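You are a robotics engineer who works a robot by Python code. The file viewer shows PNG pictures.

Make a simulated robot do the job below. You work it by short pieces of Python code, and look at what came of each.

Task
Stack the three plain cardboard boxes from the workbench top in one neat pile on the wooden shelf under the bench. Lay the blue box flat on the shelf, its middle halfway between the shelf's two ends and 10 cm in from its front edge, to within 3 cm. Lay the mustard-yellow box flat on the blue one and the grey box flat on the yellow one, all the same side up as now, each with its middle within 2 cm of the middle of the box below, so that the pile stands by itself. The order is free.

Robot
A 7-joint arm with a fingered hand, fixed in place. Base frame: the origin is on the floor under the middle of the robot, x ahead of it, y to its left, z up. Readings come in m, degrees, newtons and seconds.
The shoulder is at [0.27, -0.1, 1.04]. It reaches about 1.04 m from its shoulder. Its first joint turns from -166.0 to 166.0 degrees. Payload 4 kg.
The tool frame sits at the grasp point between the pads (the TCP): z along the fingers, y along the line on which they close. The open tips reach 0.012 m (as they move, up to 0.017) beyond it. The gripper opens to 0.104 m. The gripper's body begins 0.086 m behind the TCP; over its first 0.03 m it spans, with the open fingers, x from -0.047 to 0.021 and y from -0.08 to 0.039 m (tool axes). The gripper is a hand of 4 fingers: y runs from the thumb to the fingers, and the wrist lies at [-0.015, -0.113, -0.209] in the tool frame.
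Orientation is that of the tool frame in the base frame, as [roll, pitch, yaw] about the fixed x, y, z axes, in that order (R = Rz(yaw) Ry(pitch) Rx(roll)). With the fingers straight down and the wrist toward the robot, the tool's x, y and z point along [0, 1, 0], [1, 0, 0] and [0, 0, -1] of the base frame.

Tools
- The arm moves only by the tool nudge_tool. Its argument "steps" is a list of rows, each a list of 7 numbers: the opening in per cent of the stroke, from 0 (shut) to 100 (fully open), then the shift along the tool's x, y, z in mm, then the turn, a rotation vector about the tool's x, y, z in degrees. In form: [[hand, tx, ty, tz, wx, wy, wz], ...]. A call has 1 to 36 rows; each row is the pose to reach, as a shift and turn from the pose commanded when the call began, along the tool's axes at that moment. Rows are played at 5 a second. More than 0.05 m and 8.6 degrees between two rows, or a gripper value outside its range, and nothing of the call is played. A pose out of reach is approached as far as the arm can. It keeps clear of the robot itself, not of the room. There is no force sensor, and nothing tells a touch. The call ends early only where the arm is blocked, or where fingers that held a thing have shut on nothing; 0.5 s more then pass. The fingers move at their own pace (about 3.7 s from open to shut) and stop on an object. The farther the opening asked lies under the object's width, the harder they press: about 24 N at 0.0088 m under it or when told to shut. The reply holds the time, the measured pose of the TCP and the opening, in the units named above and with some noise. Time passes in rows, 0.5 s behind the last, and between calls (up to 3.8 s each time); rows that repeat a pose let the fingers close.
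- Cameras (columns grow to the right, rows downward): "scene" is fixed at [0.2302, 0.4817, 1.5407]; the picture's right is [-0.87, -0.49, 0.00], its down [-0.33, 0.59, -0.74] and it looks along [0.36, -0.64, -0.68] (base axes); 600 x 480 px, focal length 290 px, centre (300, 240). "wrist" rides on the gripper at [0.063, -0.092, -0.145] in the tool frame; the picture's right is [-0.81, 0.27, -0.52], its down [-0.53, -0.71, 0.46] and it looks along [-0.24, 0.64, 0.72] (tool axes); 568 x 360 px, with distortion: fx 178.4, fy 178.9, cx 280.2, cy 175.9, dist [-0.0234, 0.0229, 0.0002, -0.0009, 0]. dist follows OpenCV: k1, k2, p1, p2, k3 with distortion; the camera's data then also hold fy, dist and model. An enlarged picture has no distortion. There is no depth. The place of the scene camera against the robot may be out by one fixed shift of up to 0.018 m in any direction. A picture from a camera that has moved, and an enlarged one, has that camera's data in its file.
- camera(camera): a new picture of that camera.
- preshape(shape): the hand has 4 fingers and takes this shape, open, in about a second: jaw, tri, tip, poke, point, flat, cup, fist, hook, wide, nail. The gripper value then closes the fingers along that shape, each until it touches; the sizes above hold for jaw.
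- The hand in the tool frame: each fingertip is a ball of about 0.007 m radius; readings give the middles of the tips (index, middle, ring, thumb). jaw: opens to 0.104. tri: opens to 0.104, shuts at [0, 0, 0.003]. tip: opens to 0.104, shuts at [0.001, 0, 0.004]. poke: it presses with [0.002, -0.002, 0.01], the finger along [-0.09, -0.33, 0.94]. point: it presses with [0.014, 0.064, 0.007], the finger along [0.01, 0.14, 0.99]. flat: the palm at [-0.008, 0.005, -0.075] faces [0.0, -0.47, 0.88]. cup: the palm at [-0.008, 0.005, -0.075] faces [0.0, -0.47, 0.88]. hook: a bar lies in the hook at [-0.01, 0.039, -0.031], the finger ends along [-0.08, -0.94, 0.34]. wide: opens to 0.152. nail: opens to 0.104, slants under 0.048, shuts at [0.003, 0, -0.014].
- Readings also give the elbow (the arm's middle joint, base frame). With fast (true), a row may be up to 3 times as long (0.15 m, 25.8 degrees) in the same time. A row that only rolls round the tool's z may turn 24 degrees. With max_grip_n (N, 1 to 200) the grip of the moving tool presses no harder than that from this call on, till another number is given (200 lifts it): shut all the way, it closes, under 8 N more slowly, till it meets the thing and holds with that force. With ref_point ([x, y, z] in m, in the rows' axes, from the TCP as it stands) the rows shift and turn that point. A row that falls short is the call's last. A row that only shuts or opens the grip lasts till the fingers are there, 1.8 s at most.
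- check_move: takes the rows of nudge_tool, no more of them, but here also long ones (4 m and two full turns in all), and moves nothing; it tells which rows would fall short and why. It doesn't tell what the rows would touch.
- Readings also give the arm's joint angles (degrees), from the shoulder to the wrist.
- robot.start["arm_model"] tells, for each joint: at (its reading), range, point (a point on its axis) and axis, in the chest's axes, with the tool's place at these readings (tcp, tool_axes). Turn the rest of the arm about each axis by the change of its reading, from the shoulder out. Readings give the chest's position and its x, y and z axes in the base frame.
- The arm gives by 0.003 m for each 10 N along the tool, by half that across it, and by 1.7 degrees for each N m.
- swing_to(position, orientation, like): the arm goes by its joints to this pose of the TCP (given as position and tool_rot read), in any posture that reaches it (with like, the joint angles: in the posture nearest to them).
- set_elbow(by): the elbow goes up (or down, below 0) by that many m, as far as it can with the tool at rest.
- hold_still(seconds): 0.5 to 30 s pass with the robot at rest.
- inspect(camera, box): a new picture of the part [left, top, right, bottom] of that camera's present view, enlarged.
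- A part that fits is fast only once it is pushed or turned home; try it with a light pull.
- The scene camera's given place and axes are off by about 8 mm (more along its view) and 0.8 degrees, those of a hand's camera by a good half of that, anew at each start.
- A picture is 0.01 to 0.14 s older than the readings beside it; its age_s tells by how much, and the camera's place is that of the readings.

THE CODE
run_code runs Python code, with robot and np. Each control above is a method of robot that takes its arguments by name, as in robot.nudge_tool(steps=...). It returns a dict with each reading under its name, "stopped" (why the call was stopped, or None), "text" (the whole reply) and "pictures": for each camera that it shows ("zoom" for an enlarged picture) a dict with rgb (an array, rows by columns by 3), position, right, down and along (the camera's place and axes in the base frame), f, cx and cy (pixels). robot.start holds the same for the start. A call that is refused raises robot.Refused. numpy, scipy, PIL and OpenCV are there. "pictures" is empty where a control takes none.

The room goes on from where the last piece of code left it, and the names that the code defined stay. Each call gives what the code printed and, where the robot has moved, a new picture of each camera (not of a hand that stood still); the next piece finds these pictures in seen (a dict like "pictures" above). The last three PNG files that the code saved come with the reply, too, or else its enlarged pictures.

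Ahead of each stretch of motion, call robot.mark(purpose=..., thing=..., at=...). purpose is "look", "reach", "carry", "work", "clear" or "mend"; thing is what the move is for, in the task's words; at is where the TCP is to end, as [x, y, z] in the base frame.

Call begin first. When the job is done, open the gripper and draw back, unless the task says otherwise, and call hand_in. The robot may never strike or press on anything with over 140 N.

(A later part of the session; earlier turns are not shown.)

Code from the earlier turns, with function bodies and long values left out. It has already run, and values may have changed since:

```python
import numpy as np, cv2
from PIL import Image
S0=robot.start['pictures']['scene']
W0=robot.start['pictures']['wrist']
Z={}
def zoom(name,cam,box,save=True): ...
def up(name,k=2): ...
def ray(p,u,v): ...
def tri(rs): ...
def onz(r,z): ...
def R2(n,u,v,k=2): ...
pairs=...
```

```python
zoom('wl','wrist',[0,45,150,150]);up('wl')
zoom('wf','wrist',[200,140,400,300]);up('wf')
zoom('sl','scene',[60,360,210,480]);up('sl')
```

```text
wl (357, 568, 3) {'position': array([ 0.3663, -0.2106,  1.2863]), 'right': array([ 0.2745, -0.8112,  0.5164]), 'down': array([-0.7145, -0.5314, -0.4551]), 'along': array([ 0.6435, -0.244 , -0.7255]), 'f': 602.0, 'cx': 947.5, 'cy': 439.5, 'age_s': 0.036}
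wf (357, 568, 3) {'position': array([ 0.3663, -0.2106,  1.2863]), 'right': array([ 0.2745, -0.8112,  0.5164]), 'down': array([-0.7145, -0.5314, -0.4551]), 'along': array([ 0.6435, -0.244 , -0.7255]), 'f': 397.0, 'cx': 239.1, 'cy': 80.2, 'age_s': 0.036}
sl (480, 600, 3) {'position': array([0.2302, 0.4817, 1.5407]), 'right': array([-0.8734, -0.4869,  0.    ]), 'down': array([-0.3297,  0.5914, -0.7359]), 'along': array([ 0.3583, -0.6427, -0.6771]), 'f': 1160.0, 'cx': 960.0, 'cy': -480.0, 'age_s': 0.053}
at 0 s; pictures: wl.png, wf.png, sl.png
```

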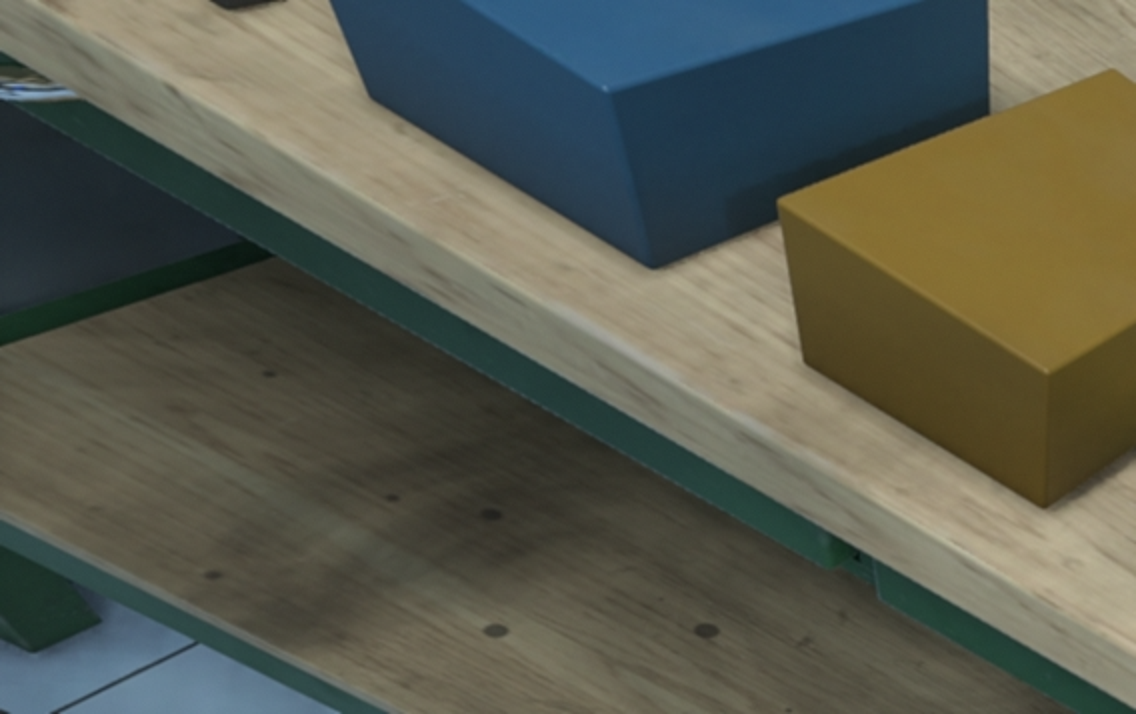

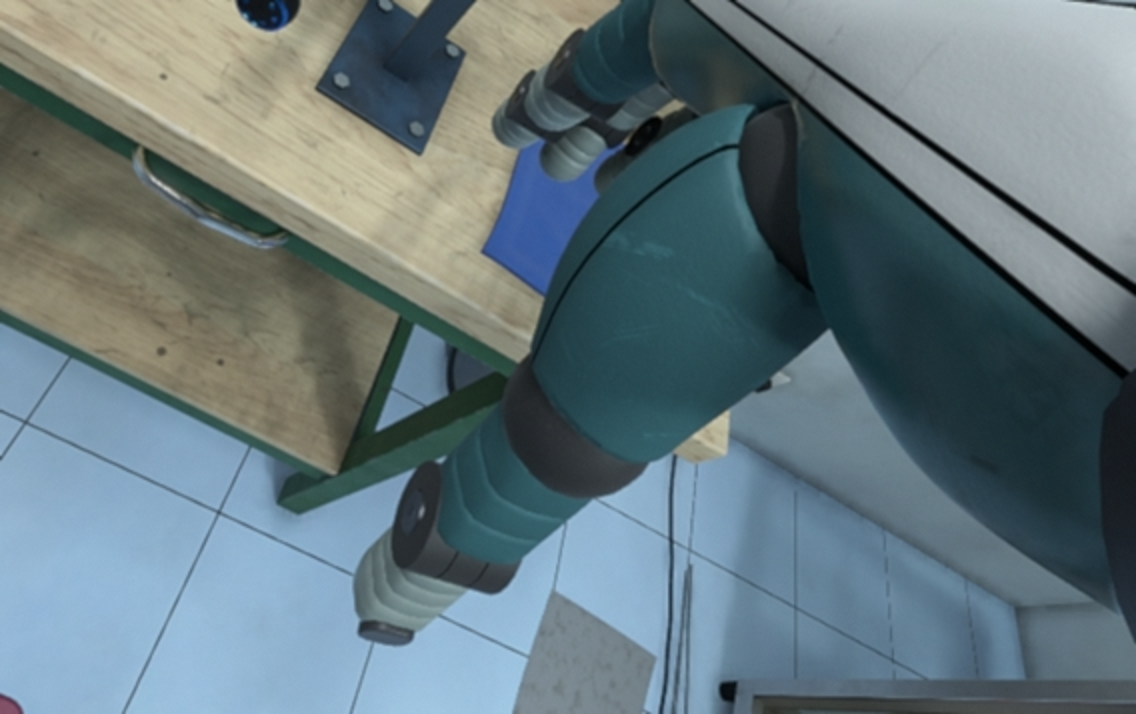

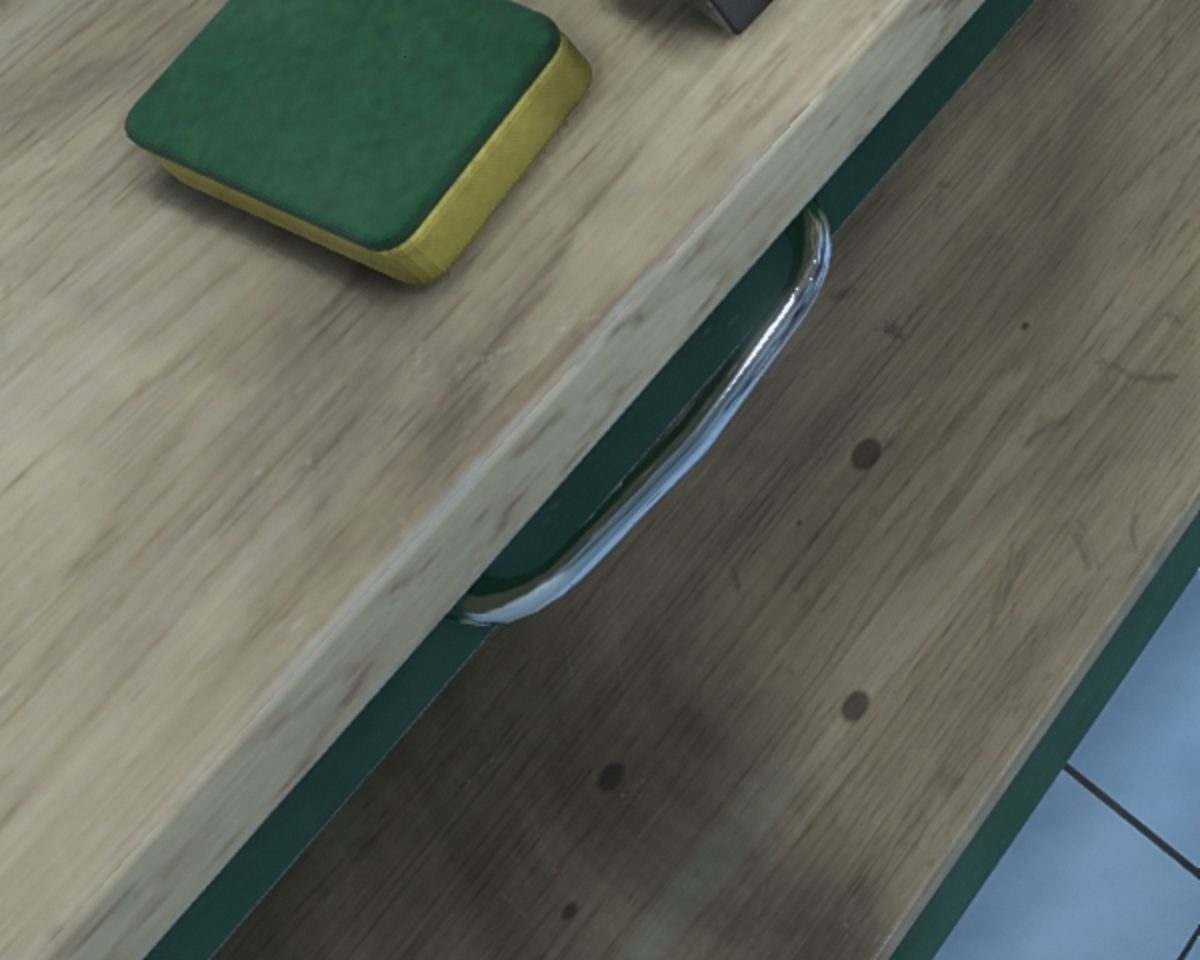

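```python
zoom('sf1','scene',[240,270,390,390]);up('sf1')
zoom('sf2','scene',[185,360,335,480]);up('sf2')
zoom('wfl','wrist',[30,150,240,320]);up('wfl')
def proj(p,X):
    d=np.array(X,float)-p['position'];x,y,z=d@p['right'],d@p['down'],d@p['along']
    x/=z;y/=z
    if p.get('dist') is not None:
        k1,k2,p1,p2,k3=p['dist'];r2=x*x+y*y;s=1+k1*r2+k2*r2*r2
        x,y=x*s+2*p1*x*y+p2*(r2+2*x*x),y*s+p1*(r2+2*y*y)+2*p2*x*y
    return np.array([p['f']*x+p['cx'],p.get('fy',p['f'])*y+p['cy']])
from scipy.spatial.transform import Rotation as Rot
def Rof(r): return Rot.from_euler('xyz',r['tool_rot'],degrees=True).as_matrix()
st=robot.start
for t in st['fingertips']:
    X=np.array(st['position'])+Rof(st)@np.array(t)
    print(proj(Z['sh'],X)*2,proj(Z['wf'],X)*2)
```

```text
sf1 (480, 600, 3) {'position': array([0.2302, 0.4817, 1.5407]), 'right': array([-0.8734, -0.4869,  0.    ]), 'down': array([-0.3297,  0.5914, -0.7359]), 'along': array([ 0.3583, -0.6427, -0.6771]), 'f': 1160.0, 'cx': 240.0, 'cy': -120.0, 'age_s': 0.053}
sf2 (480, 600, 3) {'position': array([0.2302, 0.4817, 1.5407]), 'right': array([-0.8734, -0.4869,  0.    ]), 'down': array([-0.3297,  0.5914, -0.7359]), 'along': array([ 0.3583, -0.6427, -0.6771]), 'f': 1160.0, 'cx': 460.0, 'cy': -480.0, 'age_s': 0.053}
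wfl (357, 568, 3) {'position': array([ 0.3663, -0.2106,  1.2863]), 'right': array([ 0.2745, -0.8112,  0.5164]), 'down': array([-0.7145, -0.5314, -0.4551]), 'along': array([ 0.6435, -0.244 , -0.7255]), 'f': 374.5, 'cx': 579.1, 'cy': 54.4, 'age_s': 0.036}
[212.1027 783.3724] [512.8461 120.3564]
[232.3043 761.0685] [560.9012 152.9506]
[261.9306 724.3071] [617.1051 182.9465]
[630.9862 870.4291] [385.1265 582.23  ]
at 0 s; pictures: sf1.png, sf2.png, wfl.png
```

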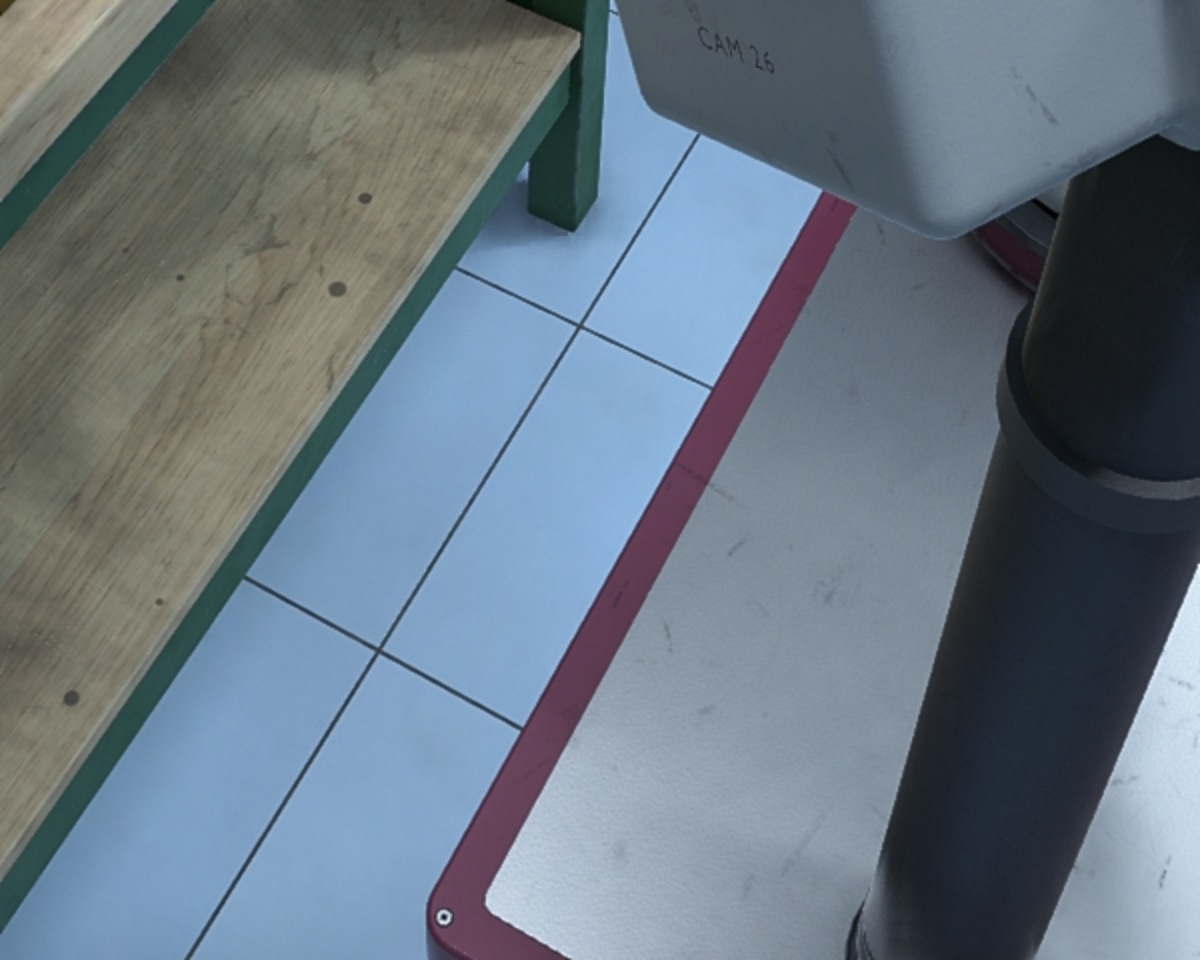

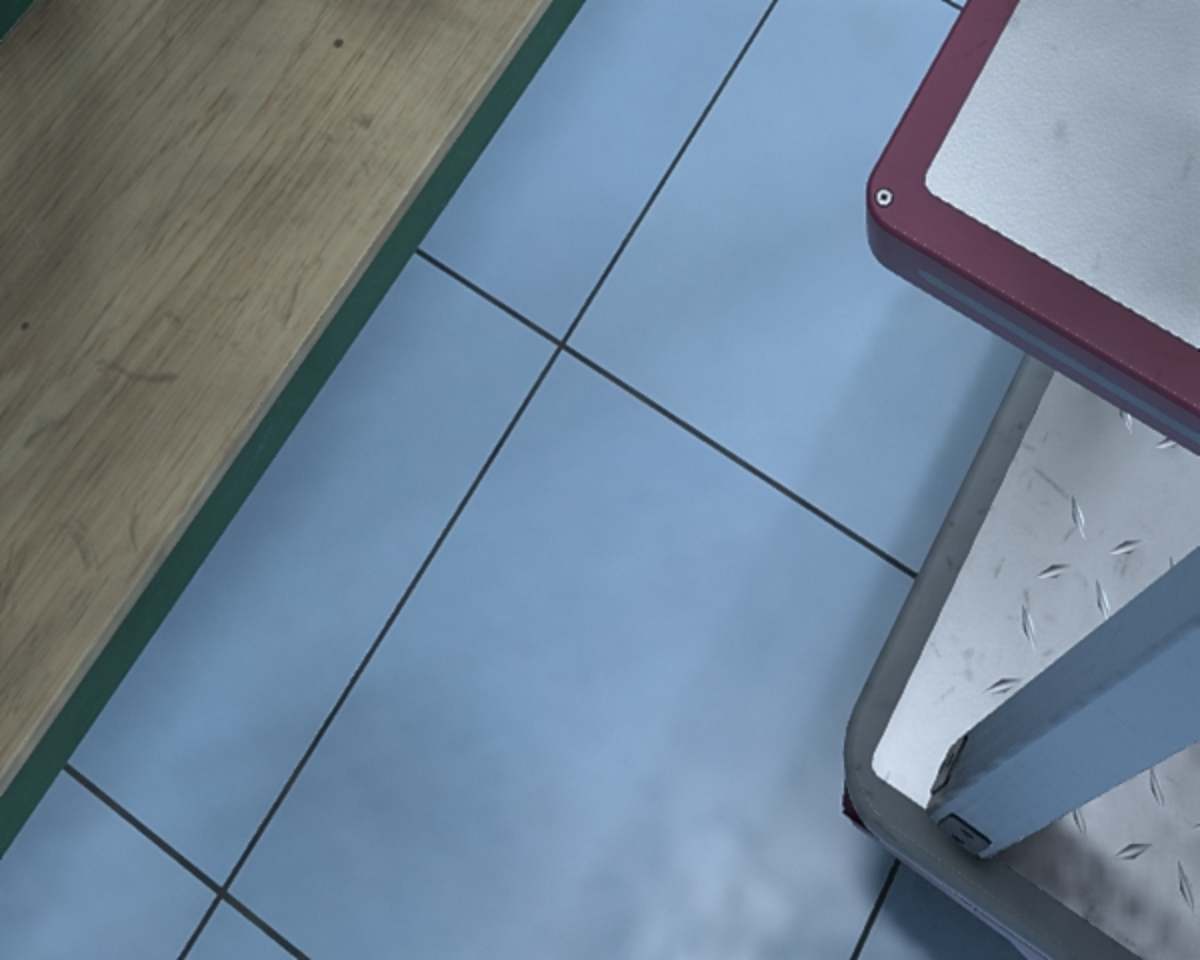

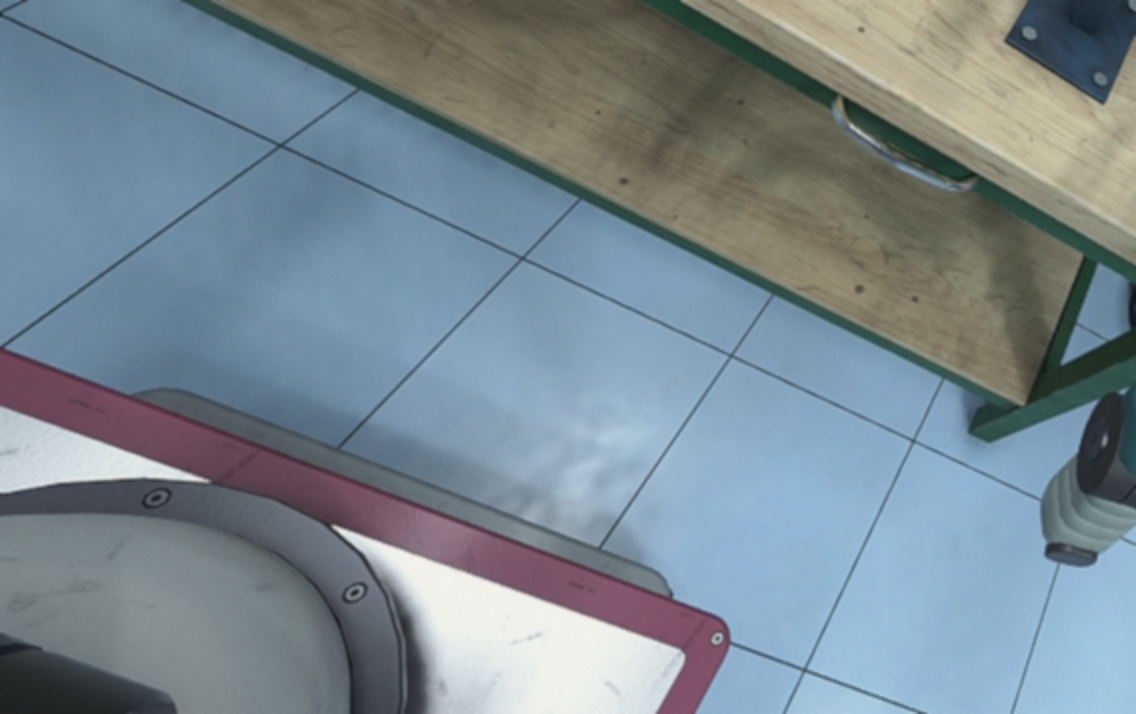

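```python
from scipy.optimize import least_squares
PAR={}; PRI={}; OBS=[]; POSE={}
def par(n,v,s=None):
    if n not in PAR:
        PAR[n]=np.atleast_1d(np.array(v,float))
        if s is not None: PRI[n]=(PAR[n].copy(),np.broadcast_to(np.array(s,float),PAR[n].shape))
par('s_p',[0,0,0],.012);par('s_r',[0,0,0],np.radians(.6));par('w_p',[0,0,0],.0035);par('w_r',[0,0,0],np.radians(.35))
def camfix(n,P=None):
    P=P or PAR;p=dict(Z[n]) if isinstance(n,str) else dict(n)
    C=np.column_stack([p['right'],p['down'],p['along']]);U,_,V=np.linalg.svd(C);C=U@V
    k='s' if np.allclose(p['position'],S0['position'],atol=1e-3) else 'w'
    pos=p['position']+C@P[k+'_p'];C=C@Rot.from_rotvec(P[k+'_r']).as_matrix()
    if k=='w' and isinstance(n,str) and n in POSE:
        e=P['e_'+POSE[n]];pos=pos+e[:3];C=Rot.from_rotvec(e[3:]).as_matrix()@C
    p['position']=pos;p['right'],p['down'],p['along']=C.T
    return p
def setpose(names,tag):
    par('e_'+tag,np.zeros(6),[.0008]*3+[np.radians(.12)]*3)
    for n in names: POSE[n]=tag
setpose([n for n in Z if n[0]=='w'],'0')
def ob(n,u,v,fn,s=2.,lab='',k=2): OBS.append((n,np.array([u,v])/k,fn,s/k,lab,None))
def obl(n,u,v,fn,dirn,s=2.,lab='',k=2): OBS.append((n,np.array([u,v])/k,fn,s/k,lab,dirn))
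par('dim',[.16,.09,.069]);par('zt',.846);par('zs',.23)
par('Y',[.763,.063,0]);par('B',[.763,.206,0]);par('G',[.763,.338,0])
def corner(b,sx,sy,top,base=lambda P:P['zt'][0]):
    def f(P):
        x,y,a=P[b];L,W,H=P['dim'];c,s=np.cos(a),np.sin(a)
        return np.array([x+c*sx*L/2-s*sy*W/2,y+s*sx*L/2+c*sy*W/2,base(P)+top*H])
    return f
for k,(a,b) in pairs.items():
    if k[1]=='_':
        bx,t,w=k.split('_');f=corner(bx.upper(),1 if 'far' in w else -1,1 if w[-1]=='L' else -1,t=='top')
        ob(*a,f,lab=k);ob(*b,f,lab=k)
ob('sg',81,377,corner('G',1,1,1));ob('sg',619,745,corner('G',-1,1,1));ob('sg',997,377,corner('G',-1,-1,1));ob('sg',746,917,corner('G',-1,1,0))
ob('sy',274,550,corner('Y',1,1,0));ob('wy',836,453,corner('Y',1,-1,0))
def free(name,obs,z=None,s=2.):
    rs=[R2(*o) for o in obs]
    if z is None:
        par(name,tri(rs)[0]);f=lambda P:P[name]
    else:
        par(name,onz(rs[0],z(PAR))[:2]);f=lambda P:np.r_[P[name],z(P)]
    for o in obs: ob(*o,f,lab=name,s=s)
zs=lambda P:P['zs'][0]; z0=lambda P:0.; zt=lambda P:P['zt'][0]
for k in ['bear1','bear2','bear3']: free(k,pairs[k])
free('shc',[('sf1',579,33),('wr',487,586)],zs,3)
free('k1',[('sd',1106,314),('wr',221,399)],zs);free('k2',[('sd',1147,177),('wr',311,415)],zs)
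free('k3',[('sd',870,296),('wr',233,282)],zs);free('k4',[('sd',707,927),('wfl',624,181)],zs)
free('k5',[('sl',866,454),('wd',339,524),('wl',706,631)],zs);free('k6',[('sl',855,706),('wl',496,631)],zs)
free('k7',[('sl',611,776),('wl',491,514)],zs);free('k8',[('sl',569,911),('wl',392,497)],zs);free('k9',[('sl',1025,326),('wd',482,664)],zs)
par('tile',[.6,-.4,.3,0])
def tl(i):
    return lambda P:np.array([P['tile'][0]-np.sin(P['tile'][3])*i*P['tile'][2],P['tile'][1]+i*P['tile'][2],0])
ob('sf1',580,326,tl(0),lab='t0');ob('wfl',914,441,tl(0),lab='t0');ob('sf1',379,651,tl(1),lab='t1');ob('wfl',732,355,tl(1),lab='t1')
ob('sf2',563,345,tl(2),lab='t2');ob('wfl',524,258,tl(2),lab='t2');ob('sf2',222,894,tl(3),lab='t3');ob('wfl',281,145,tl(3),lab='t3')
free('dr1',[('sd',467,406),('wd',643,469)],s=3);free('dr2',[('sd',413,470),('wd',556,416)],s=3)
free('leg',[('sf1',574,233),('wr',397,628)],z0,4)
def tipf(r,i):
    X=np.array(r['position'])+Rof(r)@np.array(r['fingertips'][i]);return lambda P:X
ob('sh',204,768,tipf(st,0),s=6,lab='idx');ob('sh',628,859,tipf(st,3),s=6,lab='thumb')
ob('wf',518,122,tipf(st,0),s=7,lab='idx');ob('wf',566,155,tipf(st,1),s=7,lab='mid')
def solve(show=True):
    names=list(PAR);sz=np.cumsum([0]+[len(PAR[n]) for n in names])
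    un=lambda x:{n:x[sz[i]:sz[i+1]] for i,n in enumerate(names)}
    def res(x,det=False):
        P=un(x);cs={n:camfix(n,P) for n in set(o[0] for o in OBS)};r=[]
        for n,uv,fn,s,lab,d in OBS:
            X=fn(P);a=proj(cs[n],X)
            if d is None: r.append((a-uv)/s)
            else:
                o,v=ray(cs[n],*uv);nn=np.cross(X-o,d(P) if callable(d) else d);nn/=np.linalg.norm(nn)
                r.append(np.array([nn@v*cs[n]['f']/s/(v@cs[n]['along'])]))
        if det: return r
        return np.concatenate(r+[(P[n]-m)/s for n,(m,s) in PRI.items()])
    so=least_squares(res,np.concatenate([PAR[n] for n in names]),loss='soft_l1',x_scale='jac',max_nfev=40)
    PAR.update({k:v.copy() for k,v in un(so.x).items()})
    sd=un(np.sqrt(np.diag(np.linalg.pinv(so.jac.T@so.jac))))
    print('cost',so.cost,len(OBS))
    for o,r in zip(OBS,res(so.x,True)):
        if np.abs(r).max()>2: print('  res',o[0],o[4],o[1]*2,r)
    return sd
sd=solve()
for n in PAR: print(n,PAR[n],sd[n])
```

```text
cost 12.266833757927923 79
s_p [0.006  0.0074 0.0141] [0.0054 0.0026 0.0049]
s_r [ 0.0071 -0.0006 -0.007 ] [0.0017 0.0051 0.0047]
w_p [-0.0033  0.0014 -0.0018] [0.0017 0.0016 0.0023]
w_r [0.01   0.0109 0.0034] [0.0044 0.0043 0.005 ]
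e_0 [-0.0001  0.0001 -0.     -0.0001 -0.001  -0.0002] [0.0008 0.0008 0.0008 0.0021 0.0024 0.0021]
dim [0.1582 0.0888 0.068 ] [0.0008 0.0005 0.0004]
zt [0.852] [0.0019]
zs [0.2477] [0.0025]
Y [0.7571 0.0609 0.0042] [0.0028 0.003  0.0069]
B [0.7567 0.2009 0.0034] [0.0035 0.0036 0.0069]
G [0.7563 0.331  0.0026] [0.0043 0.004  0.0069]
bear1 [0.9623 0.0205 0.8561] [0.0033 0.0039 0.002 ]
bear2 [0.9742 0.0477 0.8561] [0.0034 0.0041 0.002 ]
bear3 [0.9622 0.0747 0.8559] [0.0035 0.0041 0.002 ]
shc [ 0.7062 -0.5344] [0.0033 0.0035]
k1 [ 0.7422 -0.2602] [0.0023 0.003 ]
k2 [ 0.7652 -0.3318] [0.0024 0.0031]
k3 [ 0.8369 -0.217 ] [0.0025 0.0035]
k4 [0.727  0.0479] [0.003  0.0034]
k5 [0.8562 0.397 ] [0.005  0.0044]
k6 [0.7804 0.4718] [0.0054 0.0044]
k7 [0.8548 0.5441] [0.0059 0.0048]
k8 [0.83   0.5847] [0.0061 0.0048]
k9 [0.8315 0.3166] [0.0045 0.0041]
tile [ 0.6615 -0.4665  0.3004  0.0039] [0.003  0.0031 0.0007 0.0069]
dr1 [0.7011 0.1087 0.6917] [0.0031 0.0031 0.0025]
dr2 [0.7013 0.1318 0.6917] [0.0032 0.0032 0.0024]
leg [ 0.7076 -0.5407] [0.0043 0.0042]
at 0 s; pictures: none, as the robot has not moved
```

```python
def RC(n,u,v,k=2): return ray(camfix(n),u/k,v/k)
ZS=PAR['zs'][0];ZT=PAR['zt'][0]
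print('left end',onz(RC('wl',0,347),ZS),onz(RC('wl',272,257),ZS))
print('right end',onz(RC('wr',583,347),ZS),onz(RC('wr',487,586),ZS),onz(RC('sf1',510,1),ZS))
print('left leg',onz(RC('wl',32,653),0),onz(RC('wl',102,622),0),'right leg',onz(RC('wr',397,628),0),onz(RC('wr',431,648),0))
print('front',onz(RC('wl',0,513),ZS),onz(RC('sl',877,955),ZS),onz(RC('sd',757,955),ZS),onz(RC('sd',1198,320),ZS))
print('top edge',onz(RC('sd',0,735),ZT),onz(RC('sd',560,122),ZT),onz(RC('sl',50,955),ZT),onz(RC('sr',874,114),ZT))
print('sponge',[onz(RC('sl',u,v),ZT+.03) for u,v in[(125,130),(385,250),(560,25)]],onz(RC('sg',110,750),ZT+.03),onz(RC('sl',425,286),ZT),onz(RC('sl',592,75),ZT))
for z in (.7,.72,.74,.76,.78,.8):
    print(z,onz(RC('sf1',444,917),z),onz(RC('wfl',717,638),z))
print('handle',tri([RC('sr',592,505),RC('wr',395,232)]), onz(RC('sl',700,450),.74),onz(RC('sl',815,210),.74),onz(RC('sl',460,615),.74))
print('reel knob',tri([RC('sr',458,322),RC('wf',268,4)]))
print('reel top',tri([ray(camfix(S0),615/2.5,398/2.5),ray(camfix(W0),826/3,222/3)]))
print('cup',tri([ray(camfix(S0),273/2.5,668/2.5),RC('wbl',968,80)]))
print('base',onz(RC('sf2',846,740),.2),onz(RC('wfl',660,580),.2))
```

```text
left end [0.7924 0.775  0.2477] [0.9472 0.7763 0.2477]
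right end [ 0.9523 -0.5358  0.2477] [ 0.7049 -0.5343  0.2477] [ 0.7658 -0.5371  0.2477]
left leg [0.7015 0.7813 0.    ] [0.7428 0.7805 0.    ] right leg [ 0.71   -0.5395  0.    ] [ 0.707  -0.5807  0.    ]
front [0.7001 0.6755 0.2477] [0.7025 0.5297 0.2477] [0.7041 0.0474 0.2477] [ 0.7057 -0.2774  0.2477]
top edge [0.6432 0.2887 0.852 ] [0.6428 0.1054 0.852 ] [0.6401 0.5951 0.852 ] [ 0.6471 -0.6249  0.852 ]
sponge [array([0.7801, 0.479 , 0.882 ]), array([0.6907, 0.4637, 0.882 ]), array([0.7028, 0.402 , 0.882 ])] [0.7906 0.4176 0.882 ] [0.6945 0.4637 0.852 ] [0.7042 0.4037 0.852 ]
0.7 [0.3929 0.1981 0.7   ] [ 0.3622 -0.2712  0.7   ]
0.72 [0.3889 0.2048 0.72  ] [ 0.3622 -0.2691  0.72  ]
0.74 [0.3849 0.2115 0.74  ] [ 0.3622 -0.2669  0.74  ]
0.76 [0.3809 0.2182 0.76  ] [ 0.3623 -0.2648  0.76  ]
0.78 [0.3769 0.2249 0.78  ] [ 0.3623 -0.2626  0.78  ]
0.8 [0.3729 0.2315 0.8   ] [ 0.3623 -0.2604  0.8   ]
handle (array([ 0.6691, -0.2647,  0.7512]), [np.float64(0.0002786708767028163), np.float64(0.0002786708767027325)]) [0.6584 0.4506 0.74  ] [0.6835 0.3854 0.74  ] [0.6833 0.5133 0.74  ]
reel knob (array([ 0.6958, -0.1756,  0.9376]), [np.float64(0.0016133732927261352), np.float64(0.001613373292726322)])
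reel top (array([ 0.7863, -0.1771,  1.1007]), [np.float64(0.0017466131903490353), np.float64(0.0017466131903487506)])
cup (array([0.9727, 0.2525, 0.9112]), [np.float64(0.00012062611132860406), np.float64(0.0001206261113284804)])
base [0.3855 0.2521 0.2   ] [ 0.3893 -0.2424  0.2   ]
at 0 s; pictures: none, as the robot has not moved
```

```python
zoom('sa','scene',[370,40,600,260]);up('sa')
zoom('sc','scene',[270,190,600,480]);up('sc')
r=robot.check_move(steps=[[100,200,200,0,0,0,0],[100,200,100,600,0,0,0]])
print({k:v for k,v in r.items() if k!='pictures'})
r=robot.check_move(steps=[[100,200,200,0,0,0,0]])
print({k:v for k,v in r.items() if k!='pictures'})
```

```text
sa (480, 600, 3) {'position': array([0.2302, 0.4817, 1.5407]), 'right': array([-0.8734, -0.4869,  0.    ]), 'down': array([-0.3297,  0.5914, -0.7359]), 'along': array([ 0.3583, -0.6427, -0.6771]), 'f': 632.7, 'cx': -54.5, 'cy': 436.4, 'age_s': 0.053}
sc (480, 600, 3) {'position': array([0.2302, 0.4817, 1.5407]), 'right': array([-0.8734, -0.4869,  0.    ]), 'down': array([-0.3297,  0.5914, -0.7359]), 'along': array([ 0.3583, -0.6427, -0.6771]), 'f': 480.0, 'cx': 103.4, 'cy': 82.8, 'age_s': 0.053}
{'stopped': None, 'text': 'would fall short: row 2 (row 2: joint 4 at its end (1 is at the shoulder); short by 0.473 m and 0.0 degrees; another posture of the arm reaches the last pose)\nfingertips at the last pose, as now bent (base frame): [[0.616, -0.065, 0.54], [0.617, -0.082, 0.539], [0.617, -0.099, 0.543], [0.499, -0.071, 0.541]]', 'would fall short': 'row 2 (row 2: joint 4 at its end (1 is at the shoulder); short by 0.473 m and 0.0 degrees; another posture of the arm reaches the last pose)', 'fingertips at the last pose, as now bent (base frame)': [[0.616, -0.065, 0.54], [0.617, -0.082, 0.539], [0.617, -0.099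, 0.543], [0.499, -0.071, 0.541]]}
{'stopped': None, 'text': 'every row is in reach\nfingertips at the last pose, as now bent (base frame): [[0.716, -0.065, 1.14], [0.717, -0.082, 1.139], [0.717, -0.099, 1.143], [0.599, -0.071, 1.141]]', 'every row is in reach': '', 'fingertips at the last pose, as now bent (base frame)': [[0.716, -0.065, 1.14], [0.717, -0.082, 1.139], [0.717, -0.099, 1.143], [0.599, -0.071, 1.141]]}
at 0 s; pictures: scene, wrist, sa.png, sc.png
```

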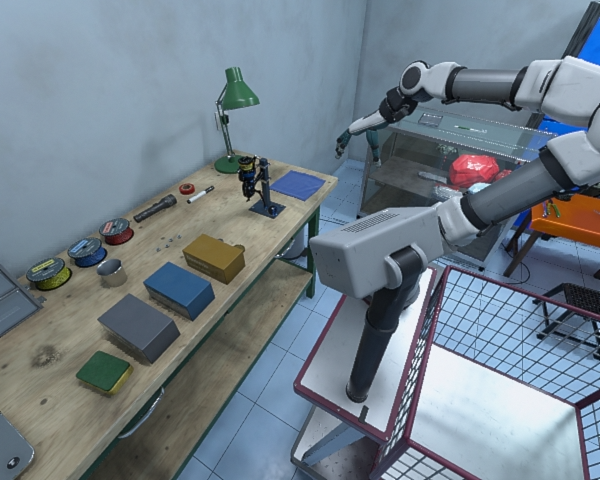

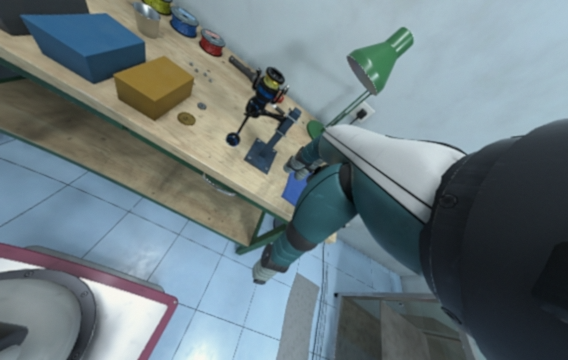

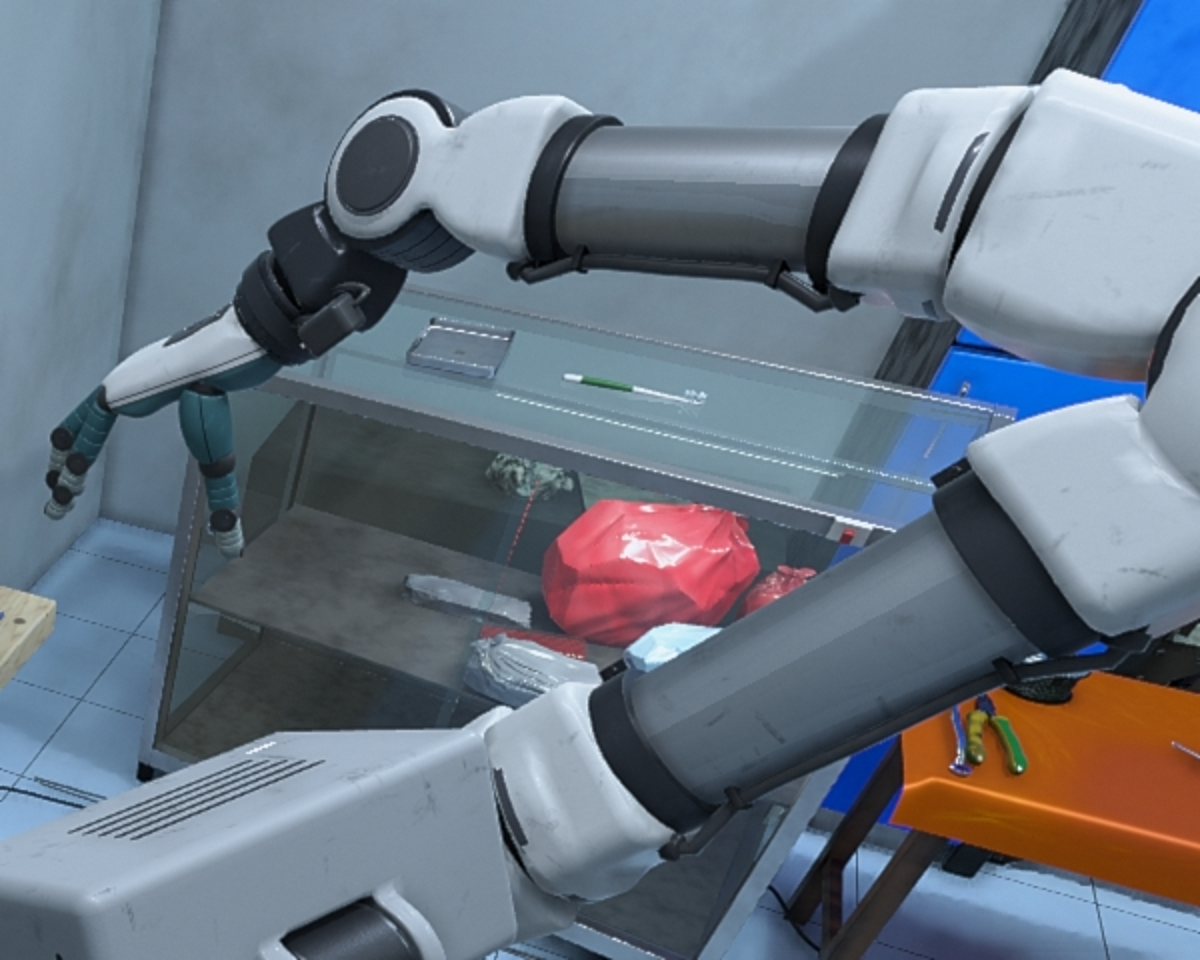

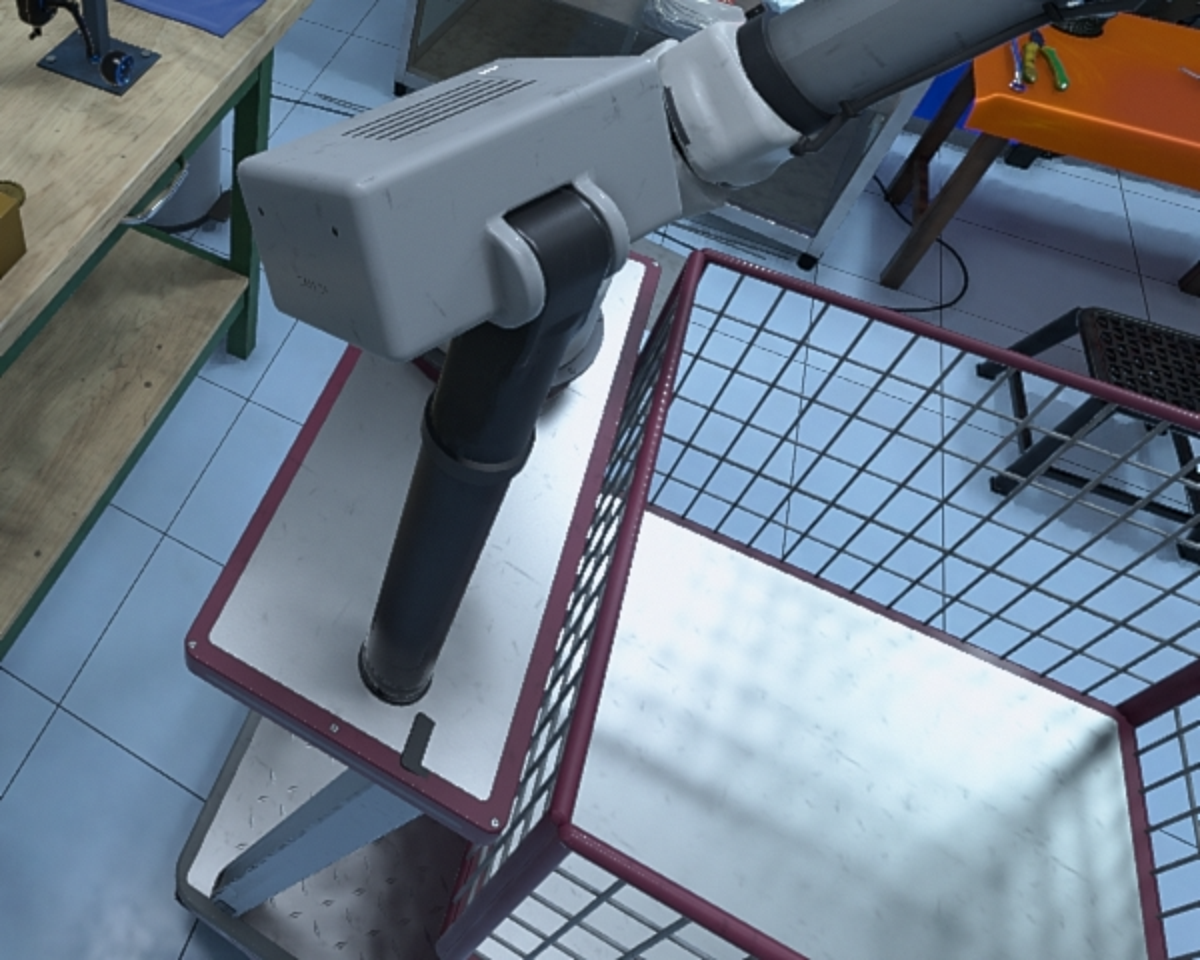

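```python
AM=robot.start['arm_model'];Q0=np.array(AM['at']);RNG=np.array(AM['range'])
CP=np.array(st['chest position']);CA=np.array(st['chest axes']).T
PT=np.array(AM['point'])@CA.T+CP;AX=np.array(AM['axis'])@CA.T;AX/=np.linalg.norm(AX,axis=1)[:,None]
TCP0=CA@np.array(AM['tcp'])+CP;TR0=CA@np.array(AM['tool_axes']).T
U,_,V=np.linalg.svd(TR0);TR0=U@V
print(PT,AX,TCP0,TR0)
def rotm(a,t):
    K=np.array([[0,-a[2],a[1]],[a[2],0,-a[0]],[-a[1],a[0],0]]);return np.eye(3)+np.sin(t)*K+(1-np.cos(t))*K@K
def fk(q):
    R=np.eye(3);t=np.zeros(3);Ts=[];P=[];A=[]
    for i in range(7):
        P.append(R@PT[i]+t);A.append(R@AX[i])
        r=rotm(AX[i],np.radians(q[i]-Q0[i]));t=R@(PT[i]-r@PT[i])+t;R=R@r;Ts.append((R,t))
    return R@TCP0+t,R@TR0,np.array(P),np.array(A),Ts
p,R,P,A,_=fk(np.zeros(7));print('zero',p,R,P,A,sep='\n')
im=np.array(Image.fromarray(Z['sa']['rgb']).resize((1200,960),Image.BICUBIC));c=camfix('sa')
def circ(im,c,X,r,col=(255,0,0),k=2):
    d=X-c['position'];d/=np.linalg.norm(d);a=np.cross(d,[0,0,1]);a/=np.linalg.norm(a);b=np.cross(d,a)
    pts=np.array([proj(c,X+r*(a*np.cos(t)+b*np.sin(t)))*k for t in np.linspace(0,2*np.pi,40)])
    cv2.polylines(im,[pts.astype(np.int32)],True,col,1,cv2.LINE_AA)
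for i,r in zip(range(1,7),[.06,.055,.06,.055,.05,.045]): circ(im,c,PT[i],r);circ(im,c,PT[i],.003)
circ(im,c,PT[1]+AX[2]*.25,.04,(0,255,0));circ(im,c,PT[1]+AX[2]*.36,.055,(0,255,0));circ(im,c,PT[5]-AX[4]*.15,.035,(0,255,0));circ(im,c,PT[5]-AX[4]*.07,.045,(0,255,0));circ(im,c,PT[5]-AX[4]*.31,.06,(0,255,0))
Image.fromarray(im).save('o.png')
for z in (.85,.86,.87): print(z,onz(RC('sf1',444,917),z),onz(RC('wfl',717,638),z),onz(RC('sc',495,822),z),onz(RC('sc',655,264),z),onz(RC('sc',395,672),z))
def ony(r,y): o,d=r;return o+d*(y-o[1])/d[1]
def onx(r,x): o,d=r;return o+d*(x-o[0])/d[0]
print('mast top',ony(RC('sc',560,235),.2),ony(RC('sc',478,435),.2))
for y in (.25,.3): print([ony(RC('sc',u,v),y) for u,v in [(242,165),(275,305),(400,358),(355,200)]])
```

```text
[[ 0.2698 -0.0992  0.8959]
 [ 0.2699 -0.0993  1.0399]
 [ 0.1851 -0.095   1.1346]
 [ 0.0108 -0.1085  1.3779]
 [ 0.1169 -0.176   1.3943]
 [ 0.3443 -0.2849  1.3516]
 [ 0.3865 -0.2849  1.2958]] [[-0.     -0.     -1.    ]
 [ 0.0507  0.9987  0.    ]
 [-0.6665  0.0338  0.7448]
 [ 0.4567  0.8081  0.3721]
 [ 0.8893 -0.4258 -0.167 ]
 [ 0.4572  0.8201  0.344 ]
 [ 0.6018 -0.0006 -0.7986]] [ 0.4578 -0.27    1.1424] [[ 0.0008  1.     -0.    ]
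 [ 1.     -0.0008 -0.0001]
 [-0.0001 -0.     -1.    ]]
zero
[ 0.3051 -0.0843  2.0754]
[[ 0.0004 -0.7987  0.6017]
 [ 1.      0.0003 -0.0004]
 [ 0.0001  0.6017  0.7987]]
[[ 0.2698 -0.0992  0.8959]
 [ 0.2699 -0.0993  1.0399]
 [ 0.2698 -0.0993  1.1671]
 [ 0.3099 -0.0993  1.4639]
 [ 0.2699 -0.0993  1.5843]
 [ 0.2698 -0.0993  1.84  ]
 [ 0.2698 -0.0993  1.91  ]]
[[-0.     -0.     -1.    ]
 [ 0.0005  1.      0.    ]
 [-0.      0.      1.    ]
 [ 0.0005  1.      0.0001]
 [-0.0001 -0.0001  1.    ]
 [ 0.0005  1.      0.0001]
 [-0.0001 -0.0001  1.    ]]
0.85 [0.3629 0.2483 0.85  ] [ 0.3624 -0.2551  0.85  ] [0.154  0.2472 0.85  ] [ 0.1554 -0.2657  0.85  ] [0.2369 0.1971 0.85  ]
0.86 [0.3609 0.2516 0.86  ] [ 0.3624 -0.254   0.86  ] [0.1551 0.2505 0.86  ] [ 0.1565 -0.2548  0.86  ] [0.2367 0.2012 0.86  ]
0.87 [0.3589 0.2549 0.87  ] [ 0.3624 -0.2529  0.87  ] [0.1562 0.2539 0.87  ] [ 0.1576 -0.2438  0.87  ] [0.2366 0.2053 0.87  ]
mast top [0.2334 0.2    1.2731] [0.2371 0.2    1.1385]
[array([0.3386, 0.25  , 1.2995]), array([0.3218, 0.25  , 1.2332]), array([0.27  , 0.25  , 1.2336]), array([0.2962, 0.25  , 1.3029])]
[array([0.3138, 0.3   , 1.35  ]), array([0.3008, 0.3   , 1.2984]), array([0.2606, 0.3   , 1.2988]), array([0.2809, 0.3   , 1.3526])]
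at 0 s; pictures: o.png
```

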